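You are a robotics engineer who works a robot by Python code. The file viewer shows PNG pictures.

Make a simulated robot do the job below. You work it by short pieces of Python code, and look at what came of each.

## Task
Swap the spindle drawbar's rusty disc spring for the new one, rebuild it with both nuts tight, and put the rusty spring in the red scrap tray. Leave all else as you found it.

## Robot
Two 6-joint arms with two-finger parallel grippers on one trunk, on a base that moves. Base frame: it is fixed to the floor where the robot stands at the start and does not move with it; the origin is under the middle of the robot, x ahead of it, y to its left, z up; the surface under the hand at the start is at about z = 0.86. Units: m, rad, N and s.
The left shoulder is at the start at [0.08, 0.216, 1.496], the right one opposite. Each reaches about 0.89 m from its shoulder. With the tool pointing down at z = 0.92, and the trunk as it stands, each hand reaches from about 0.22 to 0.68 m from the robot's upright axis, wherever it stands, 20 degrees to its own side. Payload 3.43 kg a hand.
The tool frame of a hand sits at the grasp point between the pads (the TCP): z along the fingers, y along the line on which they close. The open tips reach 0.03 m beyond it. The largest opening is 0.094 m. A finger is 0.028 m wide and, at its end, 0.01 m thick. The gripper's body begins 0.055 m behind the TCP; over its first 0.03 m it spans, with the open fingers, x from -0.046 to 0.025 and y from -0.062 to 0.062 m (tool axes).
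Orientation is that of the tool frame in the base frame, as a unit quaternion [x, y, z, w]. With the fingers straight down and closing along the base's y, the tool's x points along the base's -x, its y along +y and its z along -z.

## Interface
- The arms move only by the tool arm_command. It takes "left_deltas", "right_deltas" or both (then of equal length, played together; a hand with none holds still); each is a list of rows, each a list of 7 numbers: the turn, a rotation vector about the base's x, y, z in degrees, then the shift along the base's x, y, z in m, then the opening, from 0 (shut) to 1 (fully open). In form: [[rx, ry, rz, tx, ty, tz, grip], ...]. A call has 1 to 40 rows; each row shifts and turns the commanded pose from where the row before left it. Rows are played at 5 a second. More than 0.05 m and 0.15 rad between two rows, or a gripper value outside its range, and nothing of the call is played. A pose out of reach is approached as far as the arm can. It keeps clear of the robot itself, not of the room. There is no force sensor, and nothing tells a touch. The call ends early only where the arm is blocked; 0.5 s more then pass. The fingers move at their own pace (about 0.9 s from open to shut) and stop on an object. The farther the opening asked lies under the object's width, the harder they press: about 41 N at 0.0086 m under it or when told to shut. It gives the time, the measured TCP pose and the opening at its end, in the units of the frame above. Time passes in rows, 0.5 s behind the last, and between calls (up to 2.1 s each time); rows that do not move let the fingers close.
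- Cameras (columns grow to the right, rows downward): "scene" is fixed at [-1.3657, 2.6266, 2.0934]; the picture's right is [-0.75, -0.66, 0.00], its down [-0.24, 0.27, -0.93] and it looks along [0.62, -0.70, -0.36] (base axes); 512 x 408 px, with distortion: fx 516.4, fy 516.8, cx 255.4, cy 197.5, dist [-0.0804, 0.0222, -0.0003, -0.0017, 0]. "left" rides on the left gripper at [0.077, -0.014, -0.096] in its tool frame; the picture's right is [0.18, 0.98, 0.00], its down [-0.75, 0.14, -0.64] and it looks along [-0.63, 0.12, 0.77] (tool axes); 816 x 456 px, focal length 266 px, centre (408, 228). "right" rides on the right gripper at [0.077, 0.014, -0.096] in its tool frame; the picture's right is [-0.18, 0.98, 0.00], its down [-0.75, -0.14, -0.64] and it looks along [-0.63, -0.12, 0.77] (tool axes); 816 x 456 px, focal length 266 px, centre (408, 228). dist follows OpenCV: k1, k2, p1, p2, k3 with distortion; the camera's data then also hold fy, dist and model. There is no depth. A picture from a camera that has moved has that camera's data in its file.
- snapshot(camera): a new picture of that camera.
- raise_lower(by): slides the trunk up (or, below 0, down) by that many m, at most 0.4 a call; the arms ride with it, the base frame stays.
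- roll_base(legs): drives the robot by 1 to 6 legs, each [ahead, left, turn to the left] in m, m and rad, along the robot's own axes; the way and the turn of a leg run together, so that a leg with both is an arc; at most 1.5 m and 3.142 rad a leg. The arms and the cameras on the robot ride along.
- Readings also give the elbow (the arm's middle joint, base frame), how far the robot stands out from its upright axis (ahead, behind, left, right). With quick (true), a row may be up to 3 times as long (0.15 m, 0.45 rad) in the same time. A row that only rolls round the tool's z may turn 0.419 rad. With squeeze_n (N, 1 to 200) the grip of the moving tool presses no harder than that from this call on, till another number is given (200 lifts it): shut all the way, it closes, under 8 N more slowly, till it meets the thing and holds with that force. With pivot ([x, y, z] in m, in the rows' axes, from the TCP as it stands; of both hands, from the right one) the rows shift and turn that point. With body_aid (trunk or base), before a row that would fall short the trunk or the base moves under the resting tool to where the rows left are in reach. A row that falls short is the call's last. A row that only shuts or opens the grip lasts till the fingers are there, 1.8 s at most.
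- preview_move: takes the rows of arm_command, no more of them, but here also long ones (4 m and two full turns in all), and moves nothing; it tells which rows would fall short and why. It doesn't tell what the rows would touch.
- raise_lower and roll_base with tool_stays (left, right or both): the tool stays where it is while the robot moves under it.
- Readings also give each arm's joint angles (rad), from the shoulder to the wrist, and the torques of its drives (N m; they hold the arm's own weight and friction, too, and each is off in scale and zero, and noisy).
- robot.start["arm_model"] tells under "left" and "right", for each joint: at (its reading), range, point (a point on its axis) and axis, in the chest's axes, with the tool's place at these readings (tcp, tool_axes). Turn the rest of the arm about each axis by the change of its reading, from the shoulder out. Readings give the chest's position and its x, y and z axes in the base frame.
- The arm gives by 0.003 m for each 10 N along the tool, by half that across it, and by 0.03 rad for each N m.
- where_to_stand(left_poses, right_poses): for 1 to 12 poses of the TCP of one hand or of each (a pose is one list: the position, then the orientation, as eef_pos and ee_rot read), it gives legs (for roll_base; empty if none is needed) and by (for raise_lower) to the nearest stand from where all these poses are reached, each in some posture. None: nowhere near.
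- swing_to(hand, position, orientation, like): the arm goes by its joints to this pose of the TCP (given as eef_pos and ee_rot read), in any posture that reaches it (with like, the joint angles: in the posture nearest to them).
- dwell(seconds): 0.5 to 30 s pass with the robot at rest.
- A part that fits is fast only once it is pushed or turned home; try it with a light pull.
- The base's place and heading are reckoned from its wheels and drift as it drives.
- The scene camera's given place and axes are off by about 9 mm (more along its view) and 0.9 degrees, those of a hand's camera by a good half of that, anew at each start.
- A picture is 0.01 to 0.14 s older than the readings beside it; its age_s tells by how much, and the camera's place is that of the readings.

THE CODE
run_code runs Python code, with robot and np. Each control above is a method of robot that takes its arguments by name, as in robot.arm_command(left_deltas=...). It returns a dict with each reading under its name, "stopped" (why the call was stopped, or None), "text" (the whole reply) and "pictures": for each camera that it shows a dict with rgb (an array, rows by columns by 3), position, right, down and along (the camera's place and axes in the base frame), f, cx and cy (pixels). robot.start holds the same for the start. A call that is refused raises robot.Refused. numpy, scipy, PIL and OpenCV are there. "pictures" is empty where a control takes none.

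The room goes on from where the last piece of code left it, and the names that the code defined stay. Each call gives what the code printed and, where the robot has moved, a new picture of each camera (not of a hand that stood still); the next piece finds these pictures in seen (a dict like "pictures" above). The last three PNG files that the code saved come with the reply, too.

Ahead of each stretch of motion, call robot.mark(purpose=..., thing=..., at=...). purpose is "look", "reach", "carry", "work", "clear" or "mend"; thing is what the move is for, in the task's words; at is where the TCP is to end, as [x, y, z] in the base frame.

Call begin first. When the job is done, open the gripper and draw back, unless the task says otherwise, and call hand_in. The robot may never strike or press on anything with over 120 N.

Request:
begin()

```text
The code runs in /workdir/runs/start0.
clock: 0.0
left_eef_pos: [0.3911, 0.5325, 1.0005]
left_ee_rot: [0.0, 1.0, -0.001, 0.0]
left_width: 0.094
left_joint angles: [0.796, 0.257, 0.0, 1.588, 0.0, -1.845, -0.796]
left_joint torques: [-1.22, 20.02, 0.64, 5.69, 0.06, -0.19, -0.02]
left_elbow: [0.1708, 0.3104, 1.157]
right_eef_pos: [0.483, 0.0816, 1.0783]
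right_ee_rot: [0.0, 1.0, 0.001, 0.0]
right_width: 0.094
right_joint angles: [-0.637, 0.463, 0.0, 1.529, 0.0, -1.991, 0.637]
right_joint torques: [-0.78, 15.72, 0.0, 6.62, 0.0, -0.14, 0.11]
right_elbow: [0.2356, -0.0992, 1.1894]
trunk travel left (down, up): [-0.827, 0.013]
robot x, y, heading: [0.0017, 0.003, 0.004]
stands out: [0.536, 0.332, 0.595, 0.313]
chest position: [0.0006, -0.0009, 1.4951]
chest axes: [[1.0, 0.0, -0.0002], [0.0, 1.0, -0.0001], [0.0002, 0.0001, 1.0]]
at 0 s; pictures: scene, right, left
```

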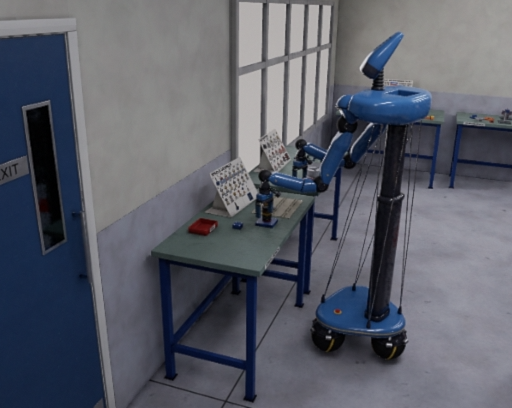

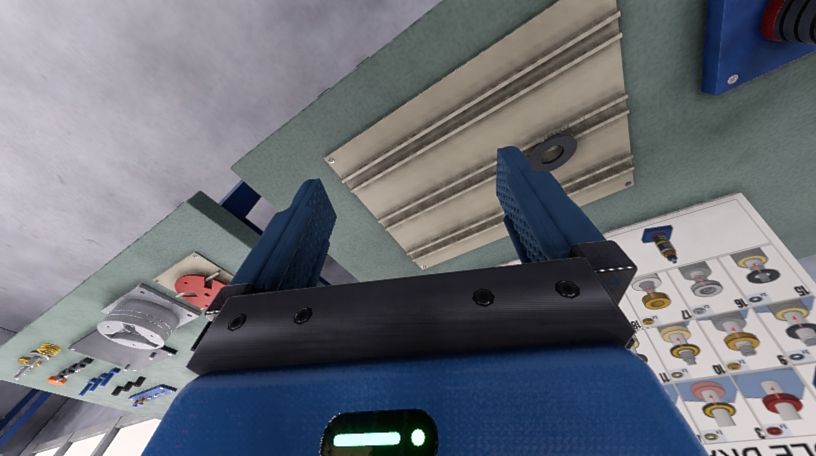

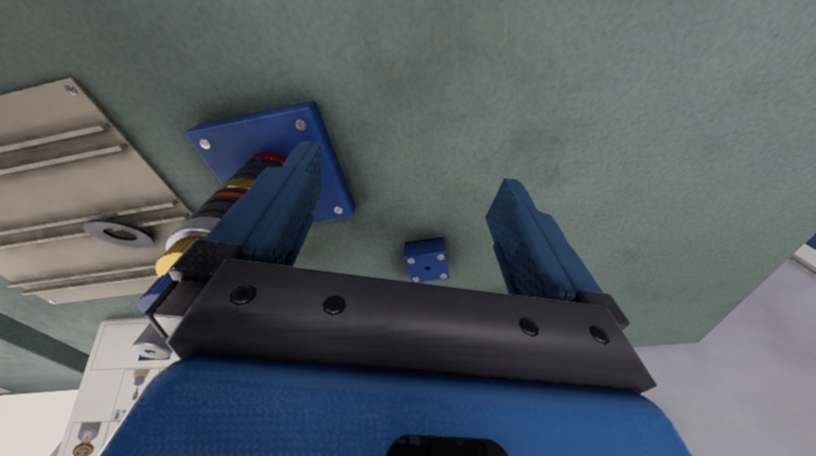

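```python
from PIL import Image
import cv2, json, os
print(robot.start.keys())
print(robot.start['arm_model'])
print(robot.start['text'])
P=robot.start['pictures']
for k in P:
    print(k,{a:b for a,b in P[k].items() if a!='rgb'})
def up(im,box,s,name):
    x0,y0,x1,y1=box
    Image.fromarray(im[y0:y1,x0:x1]).resize(((x1-x0)*s,(y1-y0)*s),Image.BICUBIC).save(name)
up(P['scene']['rgb'],(140,110,340,290),6,'a.png')
up(P['right']['rgb'],(560,170,816,456),4,'b.png')
up(P['left']['rgb'],(0,60,400,456),3,'c.png')
print(os.listdir('.'))
```

```text
dict_keys(['stopped', 'text', 'clock', 'left_eef_pos', 'left_ee_rot', 'left_width', 'left_joint angles', 'left_joint torques', 'left_elbow', 'right_eef_pos', 'right_ee_rot', 'right_width', 'right_joint angles', 'right_joint torques', 'right_elbow', 'trunk travel left (down, up)', 'robot x, y, heading', 'stands out', 'chest position', 'chest axes', 'pictures', 'arm_model'])
{'left': {'at': [0.79622, 0.25744, 0.0, 1.5879, 0.0, -1.84516, -0.79622], 'range': [[-1.8675, 1.8675], [-1.15192, 2.16421], [0.0, 0.0], [0.03491, 2.56563], [-2.86234, 2.86234], [-2.00713, 2.00713], [-3.00197, 3.00197]], 'point': [[0.0797, 0.2154, 0.1021], [0.0797, 0.2154, 0.0003], [0.0991, 0.2352, -0.1049], [0.1693, 0.307, -0.3408], [0.2448, 0.3841, -0.3488], [0.3901, 0.5326, -0.2903], [0.3901, 0.5327, -0.3603]], 'axis': [[-0.0002, -0.0001, 1.0], [0.7147, -0.6994, 0.0001], [0.0, 0.0, 0.0], [0.7147, -0.6994, 0.0001], [-0.6732, -0.6879, -0.2713], [0.7147, -0.6994, 0.0], [-0.0002, -0.0002, 1.0]], 'slides': [False, False, False, False, False, False, False], 'tcp': [0.3902, 0.5327, -0.4953], 'tool_axes': [[-1.0, 0.0, -0.0002], [0.0, 1.0, 0.0002], [0.0002, 0.0002, -1.0]]}, 'right': {'at': [-0.6367, 0.46164, 0.0, 1.52943, 0.0, -1.99107, 0.6367], 'range': [[-1.8675, 1.8675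], [-1.15192, 2.16421], [0.0, 0.0], [0.03491, 2.56563], [-2.86234, 2.86234], [-2.00713, 2.00713], [-3.00197, 3.00197]], 'point': [[0.0797, -0.2158, 0.1021], [0.0797, -0.2158, 0.0002], [0.1187, -0.187, -0.0971], [0.2362, -0.1001, -0.3078], [0.323, -0.036, -0.3001], [0.4815, 0.0812, -0.2119], [0.4815, 0.0812, -0.2819]], 'axis': [[0.0002, 0.0001, -1.0], [0.5945, -0.8041, 0.0], [0.0, 0.0, 0.0], [0.5945, -0.8041, 0.0], [0.734, 0.5427, 0.4082], [0.5945, -0.8041, 0.0001], [0.0002, 0.0001, -1.0]], 'slides': [False, False, False, False, False, False, False], 'tcp': [0.4815, 0.0812, -0.4169], 'tool_axes': [[-1.0, 0.0, -0.0002], [0.0, 1.0, 0.0001], [0.0002, 0.0001, -1.0]]}}
clock: 0.0
left_eef_pos: [0.3911, 0.5325, 1.0005]
left_ee_rot: [0.0, 1.0, -0.001, 0.0]
left_width: 0.094
left_joint angles: [0.796, 0.257, 0.0, 1.588, 0.0, -1.845, -0.796]
left_joint torques: [-1.22, 20.02, 0.64, 5.69, 0.06, -0.19, -0.02]
left_elbow: [0.1708, 0.3104, 1.157]
right_eef_pos: [0.483, 0.0816, 1.0783]
right_ee_rot: [0.0, 1.0, 0.001, 0.0]
right_width: 0.094
right_joint angles: [-0.637, 0.463, 0.0, 1.529, 0.0, -1.991, 0.637]
right_joint torques: [-0.78, 15.72, 0.0, 6.62, 0.0, -0.14, 0.11]
right_elbow: [0.2356, -0.0992, 1.1894]
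trunk travel left (down, up): [-0.827, 0.013]
robot x, y, heading: [0.0017, 0.003, 0.004]
stands out: [0.536, 0.332, 0.595, 0.313]
chest position: [0.0006, -0.0009, 1.4951]
chest axes: [[1.0, 0.0, -0.0002], [0.0, 1.0, -0.0001], [0.0002, 0.0001, 1.0]]
scene {'position': array([-1.3657,  2.6266,  2.0934]), 'right': array([-0.7521, -0.6591,  0.    ]), 'down': array([-0.2354,  0.2687, -0.934 ]), 'along': array([ 0.6156, -0.7024, -0.3572]), 'f': 516.4, 'cx': 255.4, 'cy': 197.5, 'fy': 516.8, 'dist': array([-0.0804,  0.0222, -0.0003, -0.0017,  0.    ]), 'model': 'radial', 'age_s': 0.13}
right {'position': array([0.4069, 0.0955, 1.1744]), 'right': array([ 0.1835,  0.983 , -0.001 ]), 'down': array([ 0.7533, -0.14  ,  0.6426]), 'along': array([ 0.6315, -0.1187, -0.7662]), 'f': 265.8, 'cx': 408.0, 'cy': 228.0, 'age_s': 0.123}
left {'position': array([0.3158, 0.5191, 1.0959]), 'right': array([-1.844e-01,  9.828e-01,  3.000e-04]), 'down': array([0.7543, 0.1414, 0.6411]), 'along': array([ 0.6301,  0.1184, -0.7674]), 'f': 265.8, 'cx': 408.0, 'cy': 228.0, 'age_s': 0.131}
['now.json', '.link', '.new', 'a.png', '.mark', 'c.png', '.shown', 'printed.txt', 'pics', 'b.png']
at 0 s; pictures: a.png, b.png, c.png
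```

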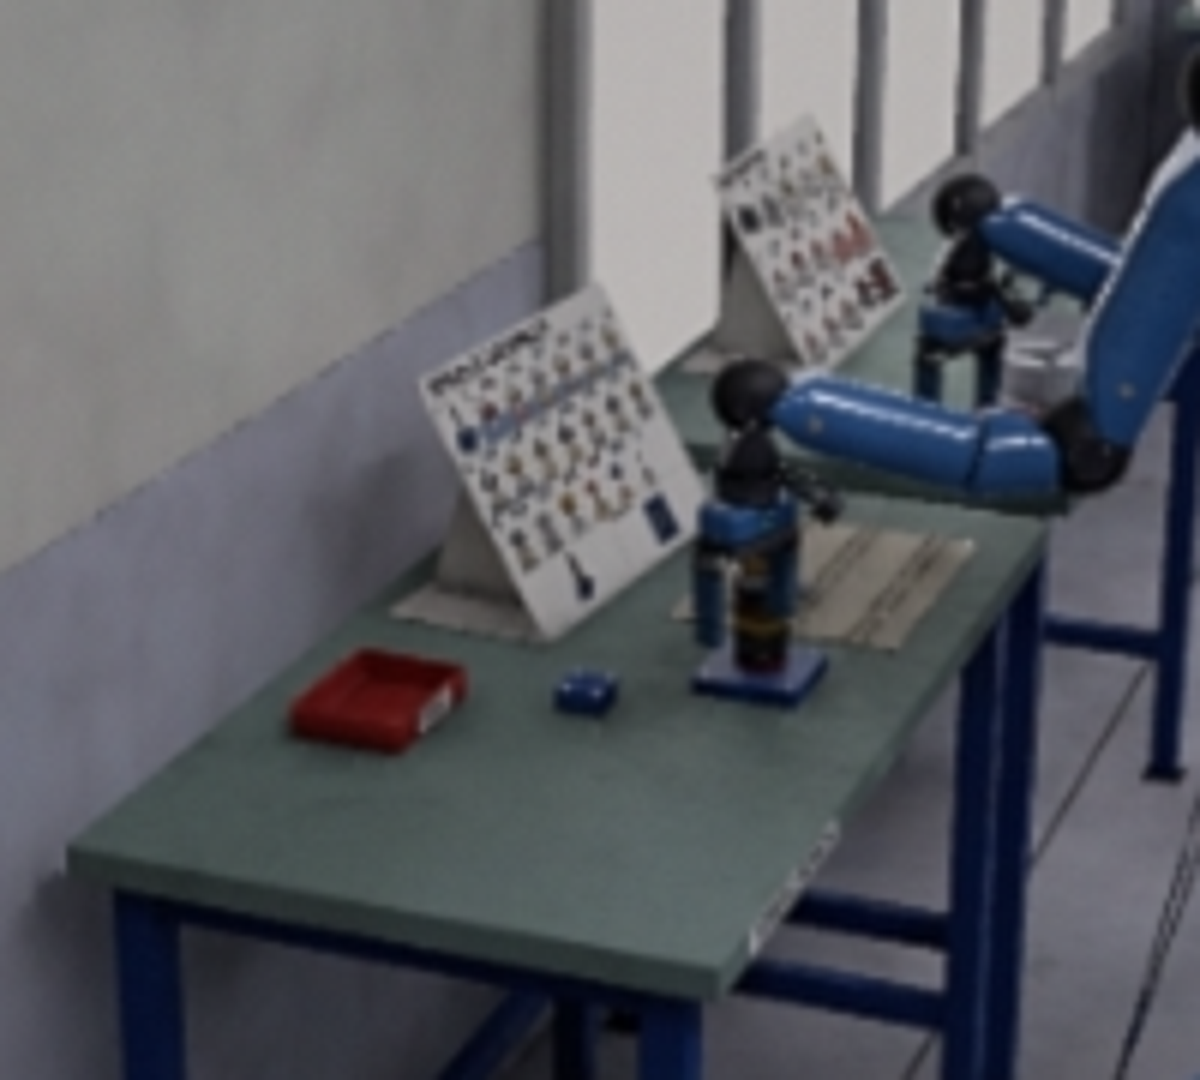

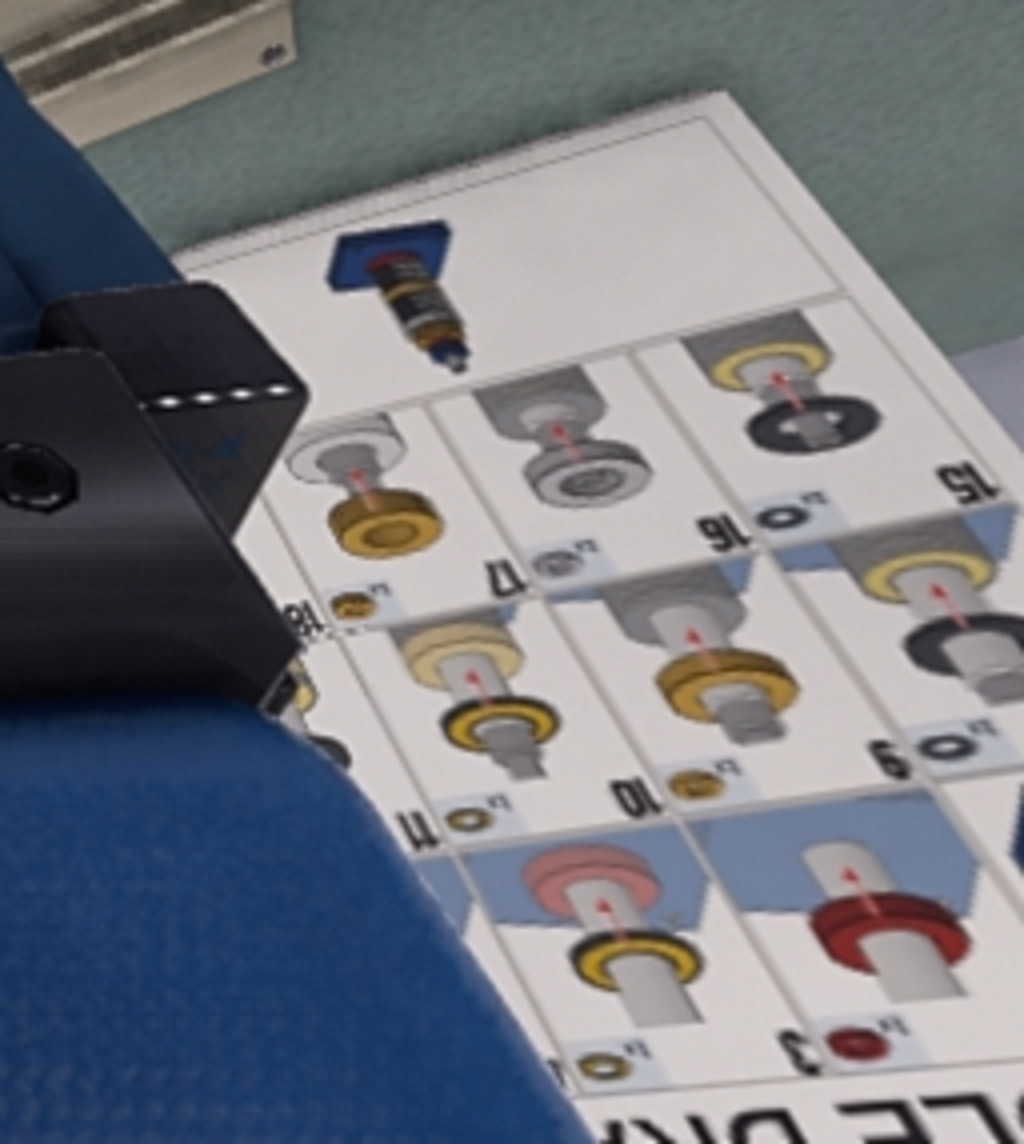

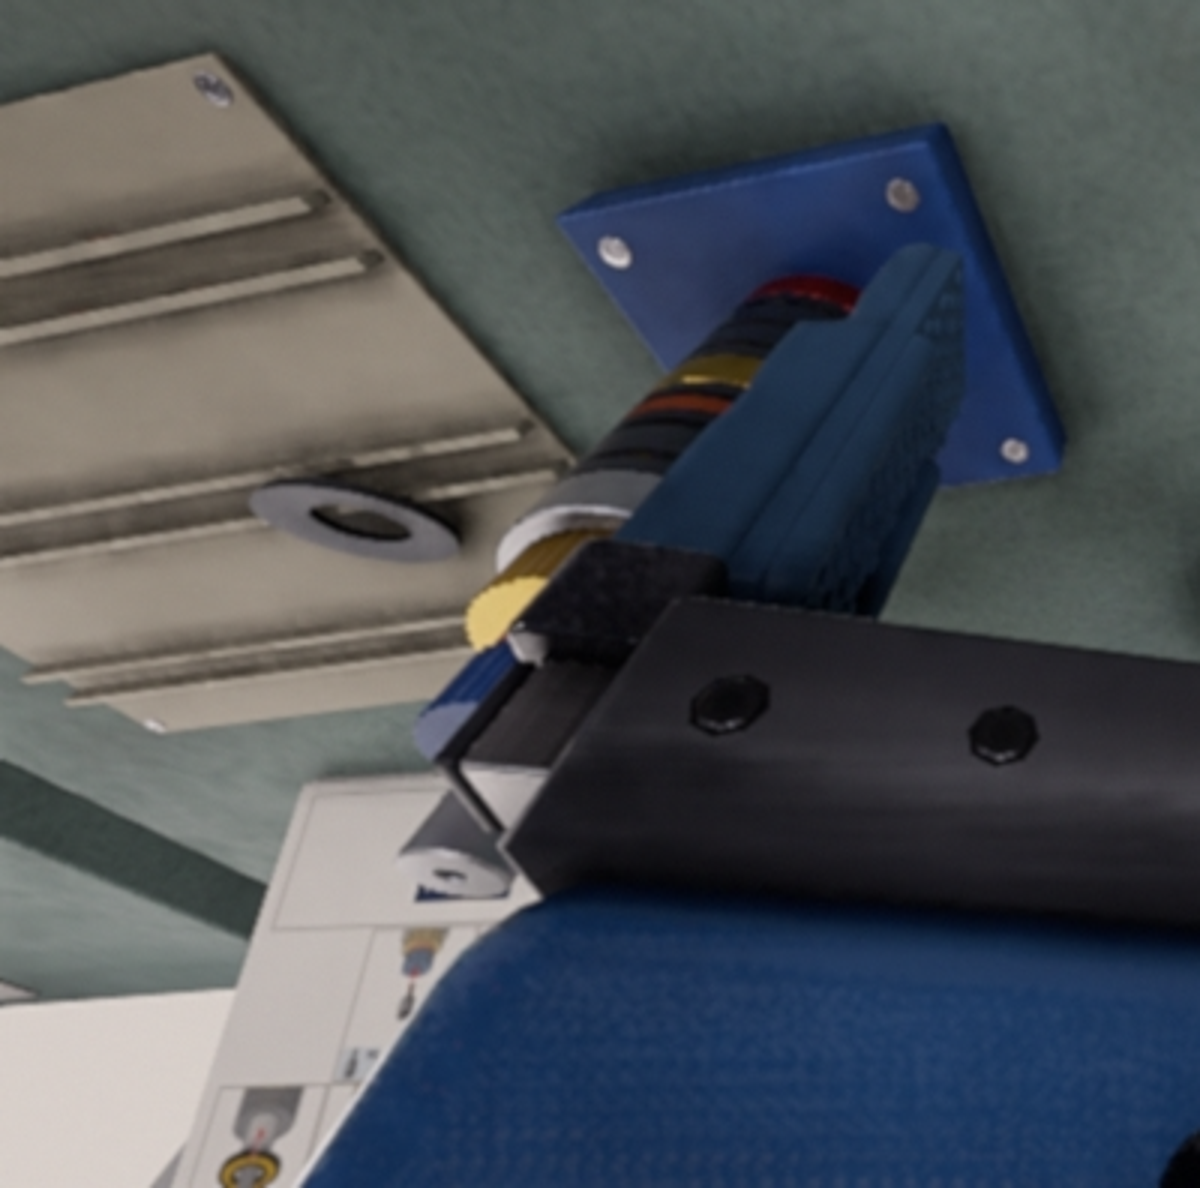

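```python
from scipy.spatial.transform import Rotation as Rot
np.set_printoptions(precision=4,suppress=True,linewidth=150)
def ray(c,u,v):
    if 'dist' in c:
        K=np.array([[c['f'],0,c['cx']],[0,c['fy'],c['cy']],[0,0,1]])
        x,y=cv2.undistortPoints(np.array([[[u,v]]],float),K,np.array(c['dist']))[0,0]
    else:
        x=(u-c['cx'])/c['f']; y=(v-c['cy'])/c['f']
    d=c['right']*x+c['down']*y+c['along']
    return np.array(c['position']),d/np.linalg.norm(d)
def onz(c,u,v,z):
    o,d=ray(c,u,v); return o+d*(z-o[2])/d[2]
def proj(c,p):
    q=np.asarray(p)-c['position']
    x=q@c['right']/(q@c['along']); y=q@c['down']/(q@c['along'])
    if 'dist' in c:
        k1,k2,p1,p2,k3=c['dist']; r2=x*x+y*y; s=1+k1*r2+k2*r2*r2
        x,y=x*s+2*p1*x*y+p2*(r2+2*x*x), y*s+p1*(r2+2*y*y)+2*p2*x*y
    return np.stack([c['cx']+c['f']*x,c['cy']+c['f']*y],-1)
def tri(*obs):
    A=np.zeros((3,3));b=np.zeros(3)
    for c,u,v in obs:
        o,d=ray(c,u,v);M=np.eye(3)-np.outer(d,d);A+=M;b+=M@o
    p=np.linalg.solve(A,b)
    return p,[proj(c,p)-np.array([u,v]) for c,u,v in obs]
L0,R0,S0=P['left'],P['right'],P['scene']
print('screw',tri((L0,204.5,144),(R0,732.5,78.5)))
print('spring',tri((L0,119,233),(R0,553,153)))
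print('tray screw',tri((L0,51,302),(R0,423,265)))
for n,(u,v) in dict(s1=(204.5,144),s2=(300,124.5),s3=(338,210)).items(): print(n,onz(L0,u,v,0.875))
print('block',onz(L0,427.5,268,0.88))
for n,(u,v) in dict(t1=(71,90),t2=(51,302)).items(): print(n,onz(L0,u,v,0.863))
for n,(u,v) in dict(t1=(331,160),t2=(423,265),t3=(628,184)).items(): print(n,onz(R0,u,v,0.863))
for n,(u,v) in dict(red=(140+380/6,110+705/6),c1=(140+720/6,110+970/6),c2=(140+68/6,110+850/6),c3=(140+1045/6,110+520/6),board1=(140+548/6,110+640/6),block=(140+585/6,110+700/6),plate=(140+762/6,110+680/6)).items(): print(n,onz(S0,u,v,0.86))
print(onz(R0,232,167,.86),onz(R0,741,193,.86))
Image.fromarray(R0['rgb'][::-1,::-1]).resize((1632,912),Image.BICUBIC).save('a.png')
Image.fromarray(L0['rgb'][::-1,::-1]).resize((1632,912),Image.BICUBIC).save('b.png')
print(os.listdir('pics'))
```

```text
screw (array([0.4736, 0.3666, 0.8902]), [array([ 4.6713, 45.791 ]), array([  1.1875, -49.2948])])
spring (array([0.5685, 0.239 , 0.8735]), [array([0.5827, 2.5447]), array([-0.9193, -2.2731])])
tray screw (array([0.7493, 0.0571, 0.8624]), [array([0.0581, 0.8436]), array([-0.2982, -0.6936])])
s1 [0.4371 0.3646 0.875 ]
s2 [0.4051 0.4461 0.875 ]
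s3 [0.4868 0.4782 0.875 ]
block [0.5507 0.5873 0.88  ]
t1 [0.4157 0.2649 0.863 ]
t2 [0.7457 0.0598 0.863 ]
t1 [ 0.536  -0.0276  0.863 ]
t2 [0.7505 0.0574 0.863 ]
t3 [0.6417 0.3515 0.863 ]
red [0.6661 0.7672 0.86  ]
c1 [0.0773 0.946  0.86  ]
c2 [0.646  1.1618 0.86  ]
c3 [ 0.473 -0.071  0.86 ]
board1 [0.6549 0.5437 0.86  ]
block [0.525  0.6276 0.86  ]
plate [0.4266 0.4775 0.86  ]
[ 0.523  -0.1584  0.86  ] [0.6881 0.5129 0.86  ]
['001_scene.png', '001_right.png', '000_scene.png', '000_left.json', '001_right.json', '000_left.png', '000_scene.json', '000_right.png', '001_left.png', '001_left.json', '001_scene.json', '000_right.json']
at 0 s; pictures: a.png, b.png
```

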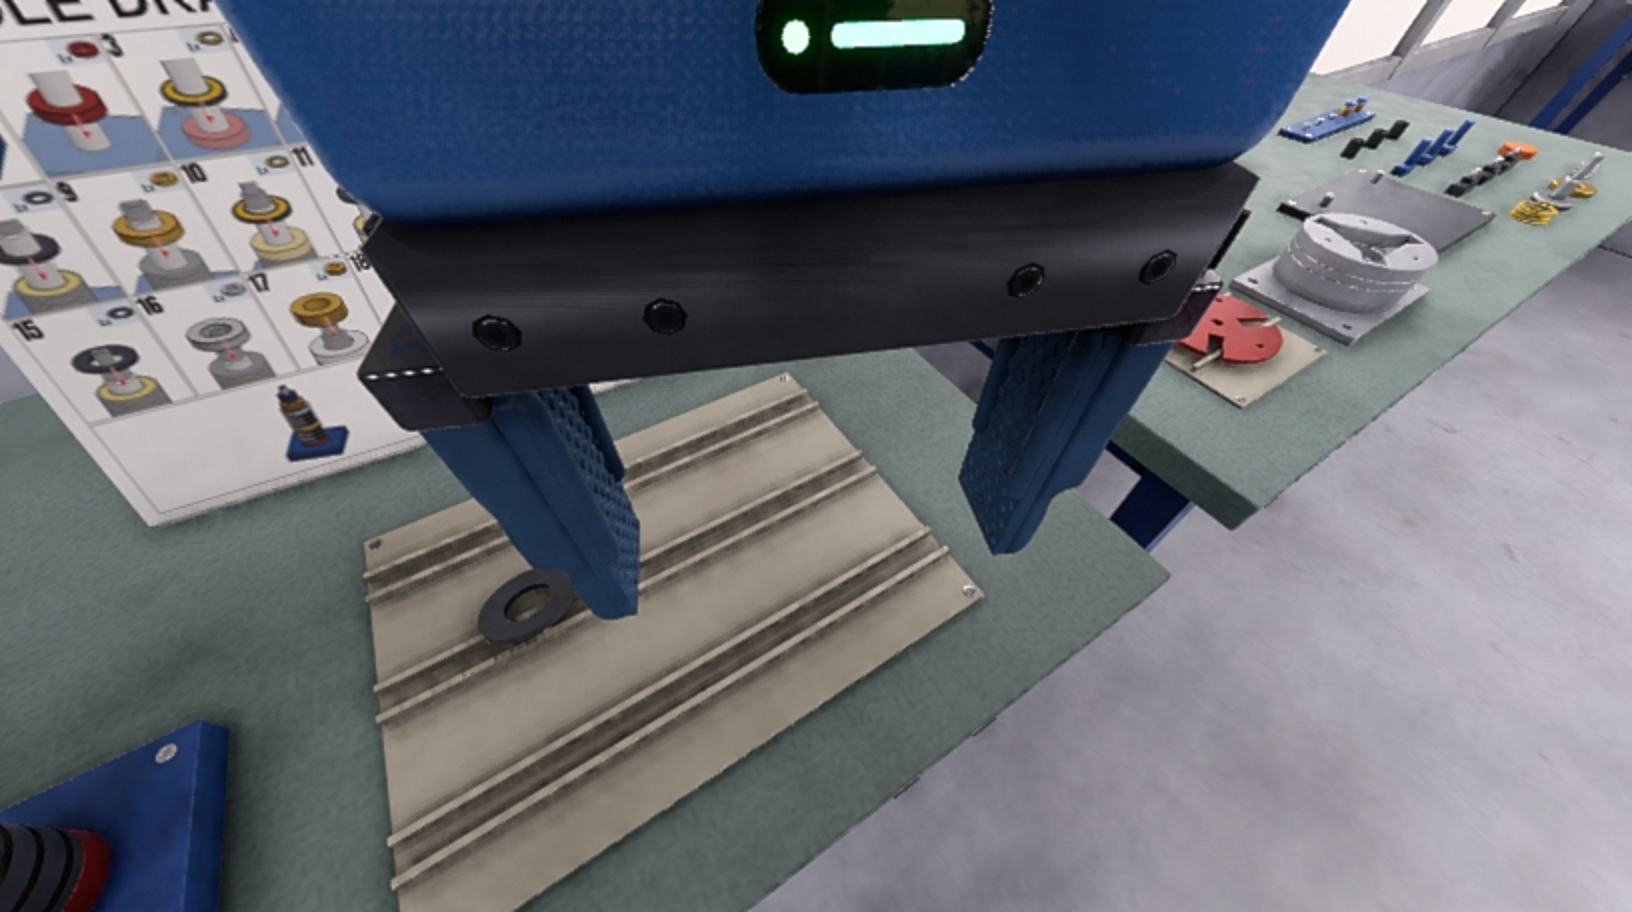

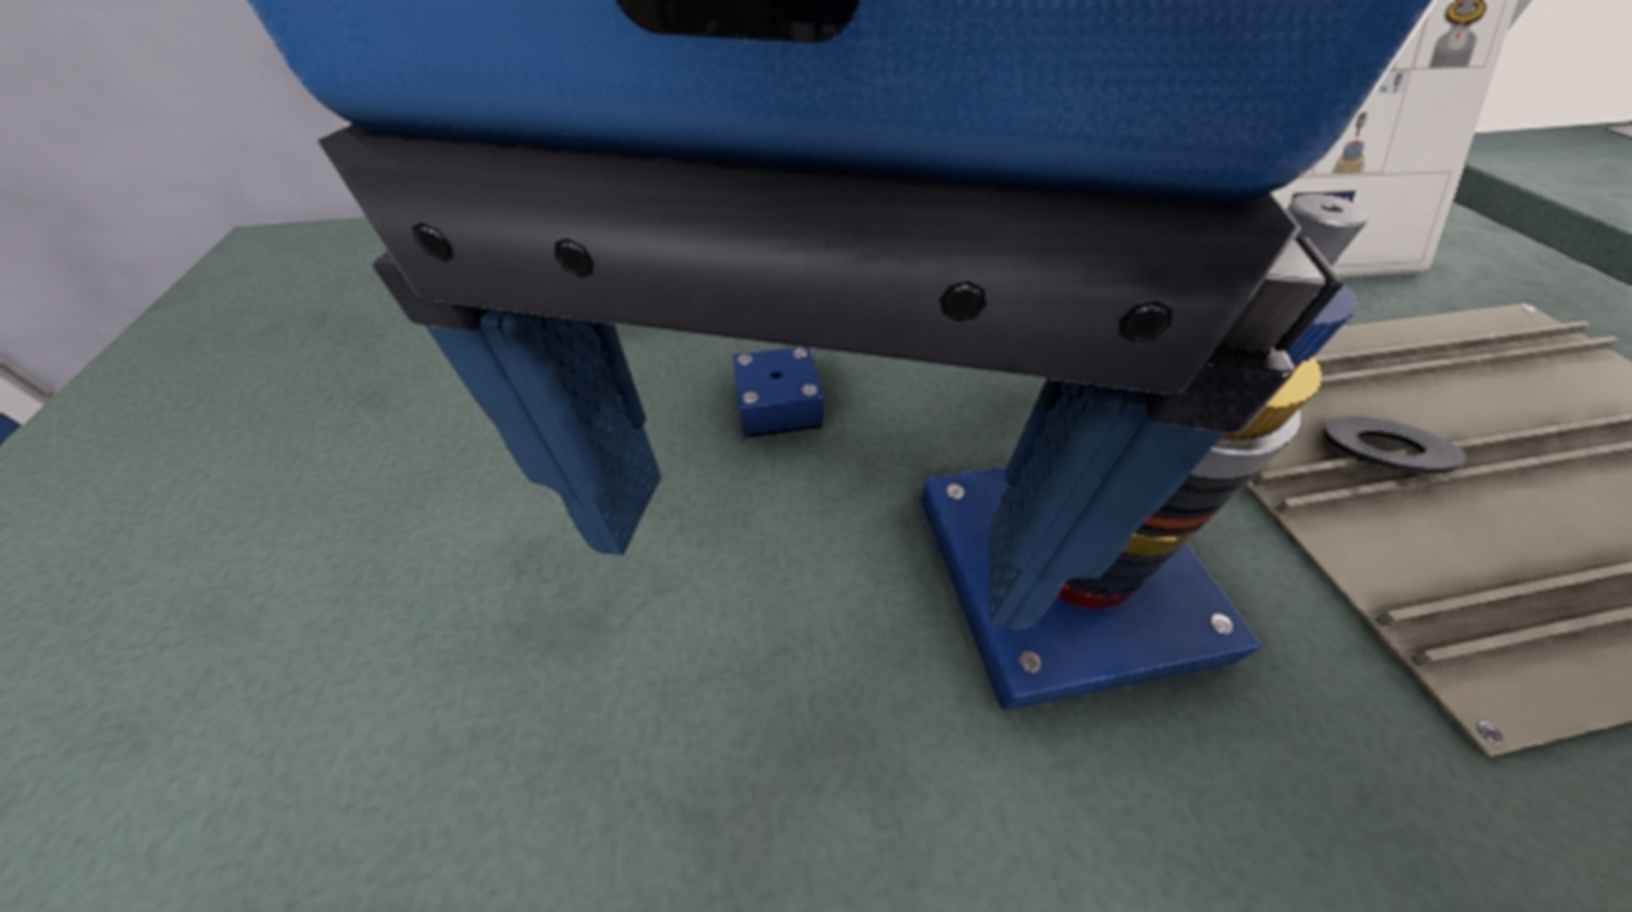

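```python
ax=np.array([0.462,0.4214])
def near_axis(c,u,v,ax):
    o,d=ray(c,u,v); t=((ax-o[:2])@d[:2])/(d[:2]@d[:2]); p=o+t*d
    return p, np.linalg.norm(p[:2]-ax)
print(near_axis(L0,150,352,ax))
for z in np.arange(0.86,1.08,0.02): print(round(z,3),proj(L0,[*ax,z]),proj(S0,[*ax,z]),proj(R0,[*ax,z]))
AM=robot.start['arm_model']
def fk(hand,q,chest=np.array([0,0,1.4955]),Rc=np.eye(3)):
    m=AM[hand]; R=np.eye(3); t=np.zeros(3); pts=[]
    for i in range(7):
        a=np.array(m['axis'][i]); p=np.array(m['point'][i])
        pts.append(chest+Rc@(R@p+t))
        if np.linalg.norm(a)<.5: continue
        Ri=Rot.from_rotvec(a/np.linalg.norm(a)*(q[i]-m['at'][i])).as_matrix()
        t=R@(p-Ri@p)+t; R=R@Ri
    return chest+Rc@(R@np.array(m['tcp'])+t), Rc@R@np.array(m['tool_axes']).T, np.array(pts)
from scipy.optimize import least_squares
IDX=[0,1,3,4,5,6]
def ik(hand,p,R,q0,chest=np.array([0,0,1.4955]),Rc=np.eye(3)):
    rg=np.array(AM[hand]['range'])[IDX]
    def f(x):
        q=np.zeros(7);q[IDX]=x
        a,b,_=fk(hand,q,chest,Rc)
        return np.r_[a-p,0.2*Rot.from_matrix(b@R.T).as_rotvec()]
    s=least_squares(f,np.clip(np.array(q0)[IDX],rg[:,0]+1e-3,rg[:,1]-1e-3),bounds=(rg[:,0],rg[:,1]))
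    q=np.zeros(7);q[IDX]=s.x
    return q,np.linalg.norm(s.fun)
RD=np.diag([-1.,1,-1])
def Rz(d): return Rot.from_euler('z',d,degrees=True).as_matrix()
qL=robot.start['left_joint angles'];qR=robot.start['right_joint angles']
for r in [.4,.45,.5,.53,.56,.58,.6,.62,.65]:
    ok=[z for z in np.arange(0.85,1.3,0.01) if ik('left',np.array([0.08+r,0.216,z]),RD,qL)[1]<5e-4]
    print(r,min(ok),max(ok))
up(L0['rgb'],(90,270,220,456),6,'a.png')
up(S0['rgb'],(205,150,265,222),14,'b.png')
```

```text
(array([0.4624, 0.4219, 1.0367]), np.float64(0.0006556768518433256))
0.86 [282.9665 172.3453] [268.4645 218.9172] [778.9744  -3.1996]
0.88 [275.1795 182.7171] [268.4955 215.864 ] [804.5946  -3.7718]
0.9 [266.3573 194.4679] [268.5265 212.7963] [834.0198  -4.4289]
0.92 [256.2787 207.8921] [268.5574 209.7142] [868.1659  -5.1915]
0.94 [244.6546 223.3747] [268.5884 206.6175] [908.2679  -6.0871]
0.96 [231.1002 241.4284] [268.6194 203.5063] [956.033   -7.1538]
0.98 [215.0911 262.7517] [268.6504 200.3805] [1013.8898   -8.446 ]
1.0 [195.894  288.3213] [268.6814 197.2401] [1085.4143  -10.0433]
1.02 [172.4513 319.5456] [268.7124 194.0849] [1176.0982  -12.0686]
1.04 [143.1796 358.534 ] [268.7434 190.915 ] [1294.8305  -14.7202]
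1.06 [105.5962 408.5931] [268.7743 187.7303] [1457.0049  -18.3421]
1.08 [ 55.575  475.2187] [268.8053 184.5307] [1691.8018  -23.5858]
0.4 0.85 1.04
0.45 0.85 1.0500000000000003
0.5 0.85 1.08
0.53 0.86 1.1
0.56 0.9 1.1300000000000003
0.58 0.93 1.1500000000000004
0.6 0.9700000000000001 1.1800000000000002
0.62 1.0100000000000002 1.2100000000000004
0.65 1.08 1.2800000000000002
at 0 s; pictures: a.png, b.png
```

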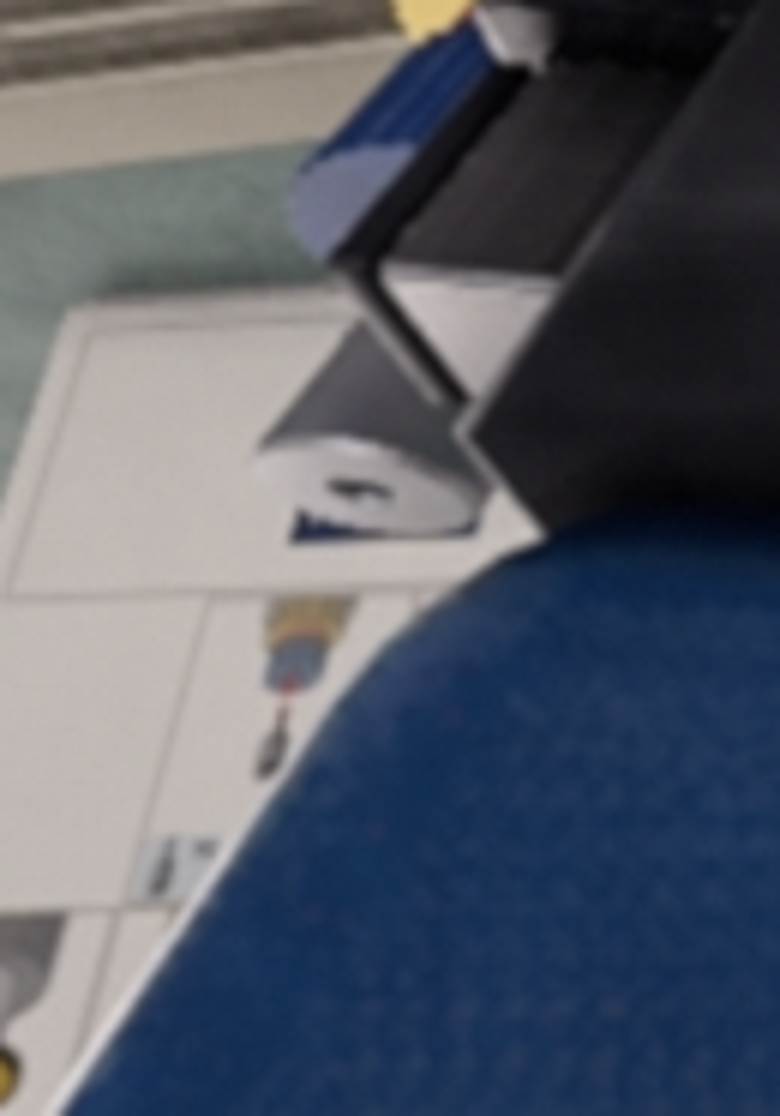

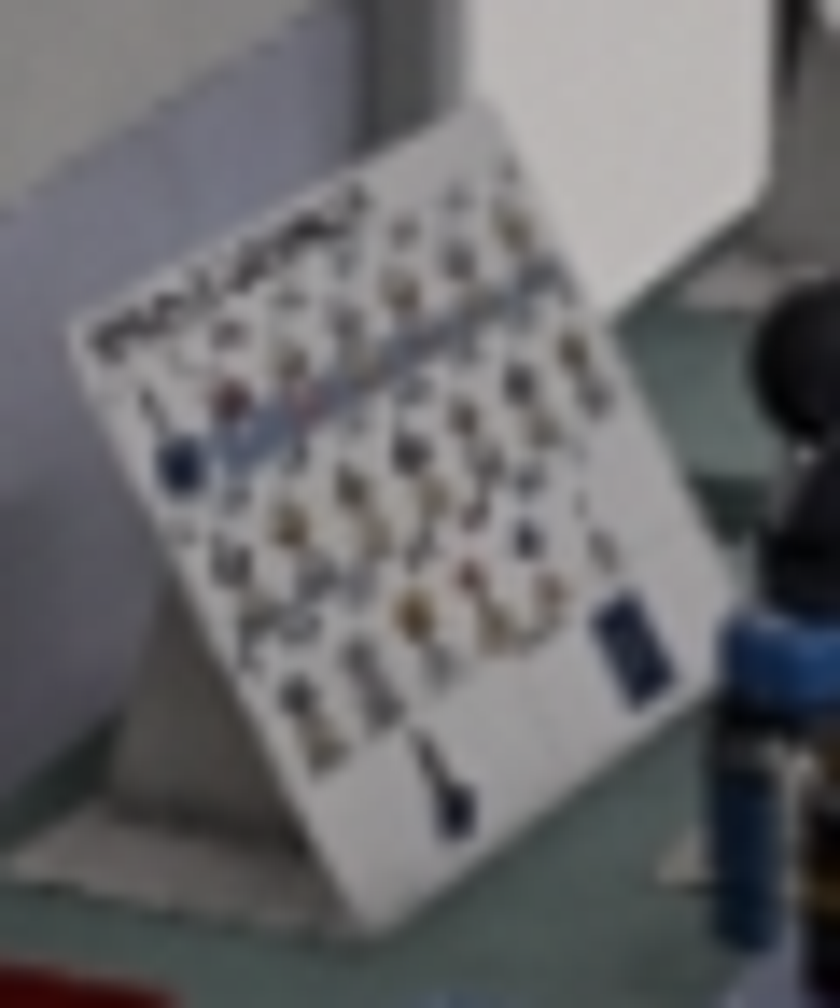

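```python
def Ry(d): return Rot.from_euler('y',d,degrees=True).as_matrix()
def TR(yaw,tilt=0): return Rz(yaw)@Ry(-tilt)@RD
last=robot.start
CMD={h:dict(p=np.array(last[h+'_eef_pos']),R=RD.copy(),g=1.0) for h in ('left','right')}
LOG=[]
def meas(h,r=None):
    r=r or last
    return np.array(r[h+'_eef_pos']),Rot.from_quat(r[h+'_ee_rot']).as_matrix()
def seg(p0,R0_,g0,p1,R1,g1,n):
    rv=Rot.from_matrix(R1@R0_.T).as_rotvec()
    return [(p0+(p1-p0)*k/n,Rot.from_rotvec(rv*k/n).as_matrix()@R0_,g0+(g1-g0)*k/n) for k in range(1,n+1)]
def path(h,wps,start=None):
    # wps: dicts with p,R,g and v (m per row), w (rad per row) or n
    p,R,g=start or (CMD[h]['p'],CMD[h]['R'],CMD[h]['g']); out=[]
    for w in wps:
        p1=np.array(w.get('p',p),float);R1=w.get('R',R);g1=w.get('g',g)
        a=np.linalg.norm(Rot.from_matrix(R1@R.T).as_rotvec())
        n=max(w.get('n',1),int(np.ceil(np.linalg.norm(p1-p)/w.get('v',0.035)-1e-6)),int(np.ceil(a/w.get('w',0.13)-1e-6)))
        out+=seg(p,R,g1 if w.get('gnow') else g,p1,R1,g1,n); p,R,g=p1,R1,g1
    return out
def rows(h,poses):
    p,R=CMD[h]['p'],CMD[h]['R'];o=[]
    for p1,R1,g in poses:
        o.append([*map(float,Rot.from_matrix(R1@R.T).as_rotvec(degrees=True)),*map(float,p1-p),float(np.clip(g,0,1))]);p,R=p1,R1
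    return o
def report(h,r=None):
    r=r or last;p,R=meas(h,r)
    print(h,'p',p,'err mm',np.round((p-CMD[h]['p'])*1e3,1),'rot err deg',np.round(Rot.from_matrix(R@CMD[h]['R'].T).as_rotvec(degrees=True),2),'w',r[h+'_width'],'q',r[h+'_joint angles'],'tau',r[h+'_joint torques'])
def play(left=None,right=None,preview=False,quiet=False,**kw):
    global last
    d={h:list(x) for h,x in (('left',left),('right',right)) if x}
    n=max(len(x) for x in d.values())
    for h in d: d[h]+=[d[h][-1]]*(n-len(d[h]))
    args={h+'_deltas':rows(h,d[h]) for h in d}
    if preview:
        r=robot.preview_move(**args);print(n,'rows',r['text']);return r
    r=robot.arm_command(**args,**kw);last=r;LOG.append(r)
    for h in d:
        CMD[h]=dict(p=d[h][-1][0].copy(),R=d[h][-1][1].copy(),g=d[h][-1][2])
        if not quiet: report(h)
    if r['stopped']: print('STOPPED',r['stopped'],r['text'])
    return r
def show(c,name,box=None,s=2,flip=True):
    im=c['rgb']
    if box: im=im[box[1]:box[3],box[0]:box[2]]
    if flip: im=im[::-1,::-1]
    Image.fromarray(im).resize((im.shape[1]*s,im.shape[0]*s),Image.BICUBIC).save(name)
pl=path('left',[dict(p=[0.392,0.462,1.025],R=TR(-30,55),n=9)])
pr=path('right',[dict(p=[0.575,0.20,1.10],R=TR(21,55),n=9)])
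r=play(pl,pr,preview=True)
```

```text
9 rows every row is in reach
at 0 s; pictures: scene
```

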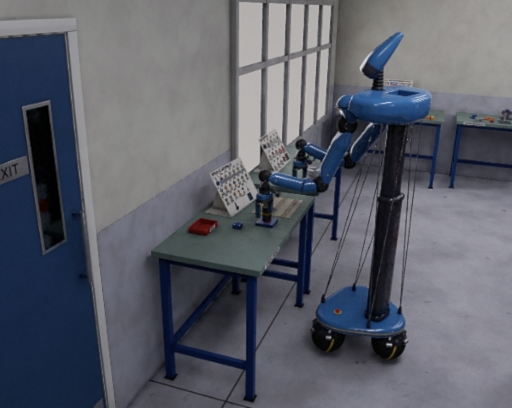

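```python
robot.mark(purpose='look',thing='instruction card and spindle drawbar',at=[0.575,0.20,1.10])
r=play(pl,pr)
L1,R1=r['pictures']['left'],r['pictures']['right']
show(R1,'a.png',(200,0,620,300),4)
show(L1,'b.png',(280,0,540,290),5)
```

```text
left p [0.3912 0.464  1.0232] err mm [-0.8  2.  -1.8] rot err deg [-0.27  0.09  0.18] w 0.094 q [1.108, 0.04, 0.0, 1.669, 0.97, -1.698, -1.487] tau [-1.58, 14.17, 0.49, 5.85, 0.95, -0.1, 0.01]
right p [0.5752 0.2009 1.1007] err mm [0.2 0.9 0.7] rot err deg [ 0.02 -0.   -0.07] w 0.094 q [-0.813, 0.394, 0.0, 1.424, -0.447, -0.958, 0.536] tau [0.07, 15.38, 0.12, 7.71, -0.42, 0.55, 0.14]
Traceback (most recent call last):
  File "code5", line 4, in <module>
    L1,R1=r['pictures']['left'],r['pictures']['right']
          ~~~~~~~~~~~~~^^^^^^^^
KeyError: 'left'
at 2 s; pictures: scene, right, left
```

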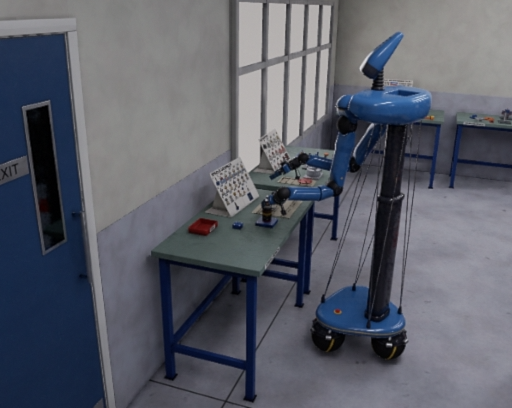

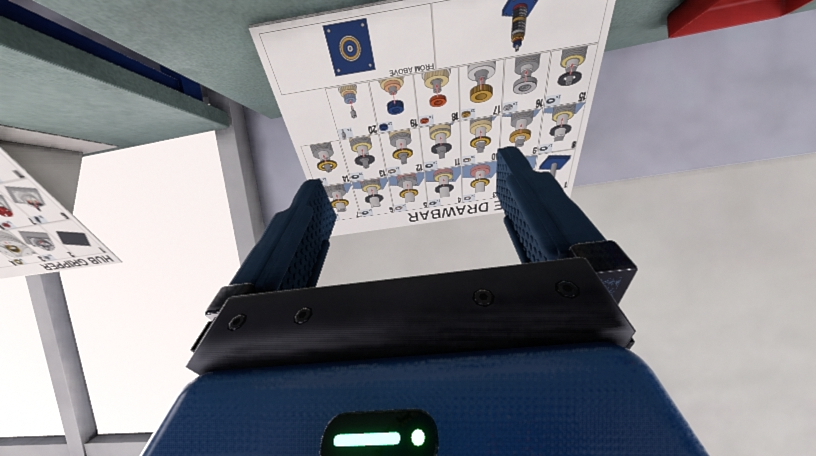

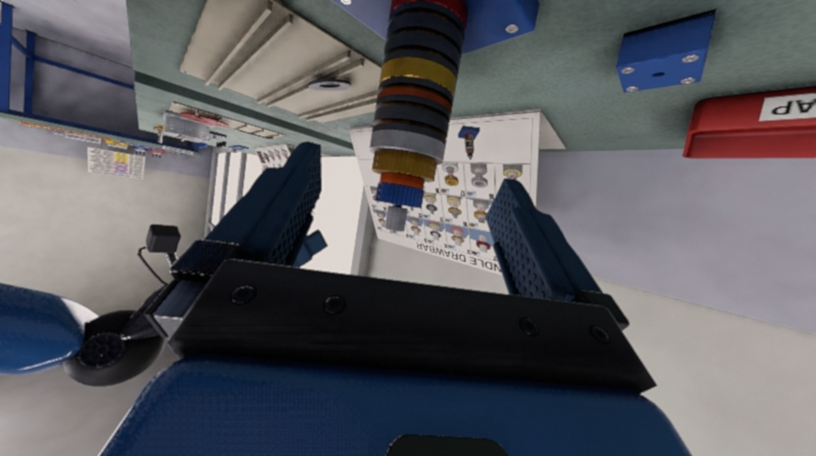

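```python
print(r['pictures'].keys(), r['text'])
L1,R1,S1=seen['left'],seen['right'],seen['scene']
def snap(cam,n=1):
    ims=[];c=None
    for i in range(n):
        c=robot.snapshot(camera=cam)['pictures'][cam];ims.append(c['rgb'].astype(float))
    c=dict(c);c['rgb']=np.clip(np.mean(ims,0)+.5,0,255).astype(np.uint8);return c
L1=snap('left',4);R1=snap('right',4)
def virt(c,target,f,w,h,name=None,upv=(0,0,1),gamma=1.0,level=False):
    a=np.array(target,float)-c['position'];a/=np.linalg.norm(a)
    t=a.copy()
    if level: a[2]=0;a/=np.linalg.norm(a)
    rt=np.cross(a,upv);rt/=np.linalg.norm(rt);dn=np.cross(a,rt)
    cx,cy=w/2,h/2-f*(t@dn)/(t@a)
    U,V=np.meshgrid(np.arange(w),np.arange(h))
    D=a+((U-cx)/f)[...,None]*rt+((V-cy)/f)[...,None]*dn
    uv=proj(c,c['position']+D).astype(np.float32)
    im=cv2.remap(c['rgb'],uv[...,0],uv[...,1],cv2.INTER_CUBIC)
    if gamma!=1: im=(255*(im/255.)**gamma).astype(np.uint8)
    if name: Image.fromarray(im).save(name)
    return dict(rgb=im,position=c['position'],right=rt,down=dn,along=a,f=f,cx=cx,cy=cy)
show(R1,'a.png',(240,0,620,240),4)
show(R1,'c.png',(320,55,600,140),6)
V1=virt(L1,[*ax,0.965],1100,800,1300,'b.png',gamma=0.7,level=True)
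```

```text
dict_keys([]) clock: 2.4
left_eef_pos: [0.3912, 0.464, 1.0232]
left_ee_rot: [0.227, 0.857, -0.121, 0.446]
left_width: 0.094
left_joint angles: [1.108, 0.04, 0.0, 1.669, 0.97, -1.698, -1.487]
left_joint torques: [-1.58, 14.17, 0.49, 5.85, 0.95, -0.1, 0.01]
left_elbow: [0.101, 0.2635, 1.1363]
right_eef_pos: [0.5752, 0.2009, 1.1007]
right_ee_rot: [-0.161, 0.872, 0.084, 0.454]
right_width: 0.094
right_joint angles: [-0.813, 0.394, 0.0, 1.424, -0.447, -0.958, 0.536]
right_joint torques: [0.07, 15.38, 0.12, 7.71, -0.42, 0.55, 0.14]
right_elbow: [0.1981, -0.0888, 1.1761]
left joints allow a turn about the tool's z of: [1.396, -4.363]
right joints allow a turn about the tool's z of: [2.443, -3.491]
trunk travel left (down, up): [-0.827, 0.013]
robot x, y, heading: [0.0017, 0.003, 0.004]
stands out: [0.625, 0.332, 0.609, 0.314]
chest position: [0.0008, -0.0008, 1.4951]
chest axes: [[1.0, 0.0, -0.0003], [0.0, 1.0, -0.0002], [0.0003, 0.0002, 1.0]]
at 2 s; pictures: a.png, c.png, b.png
```

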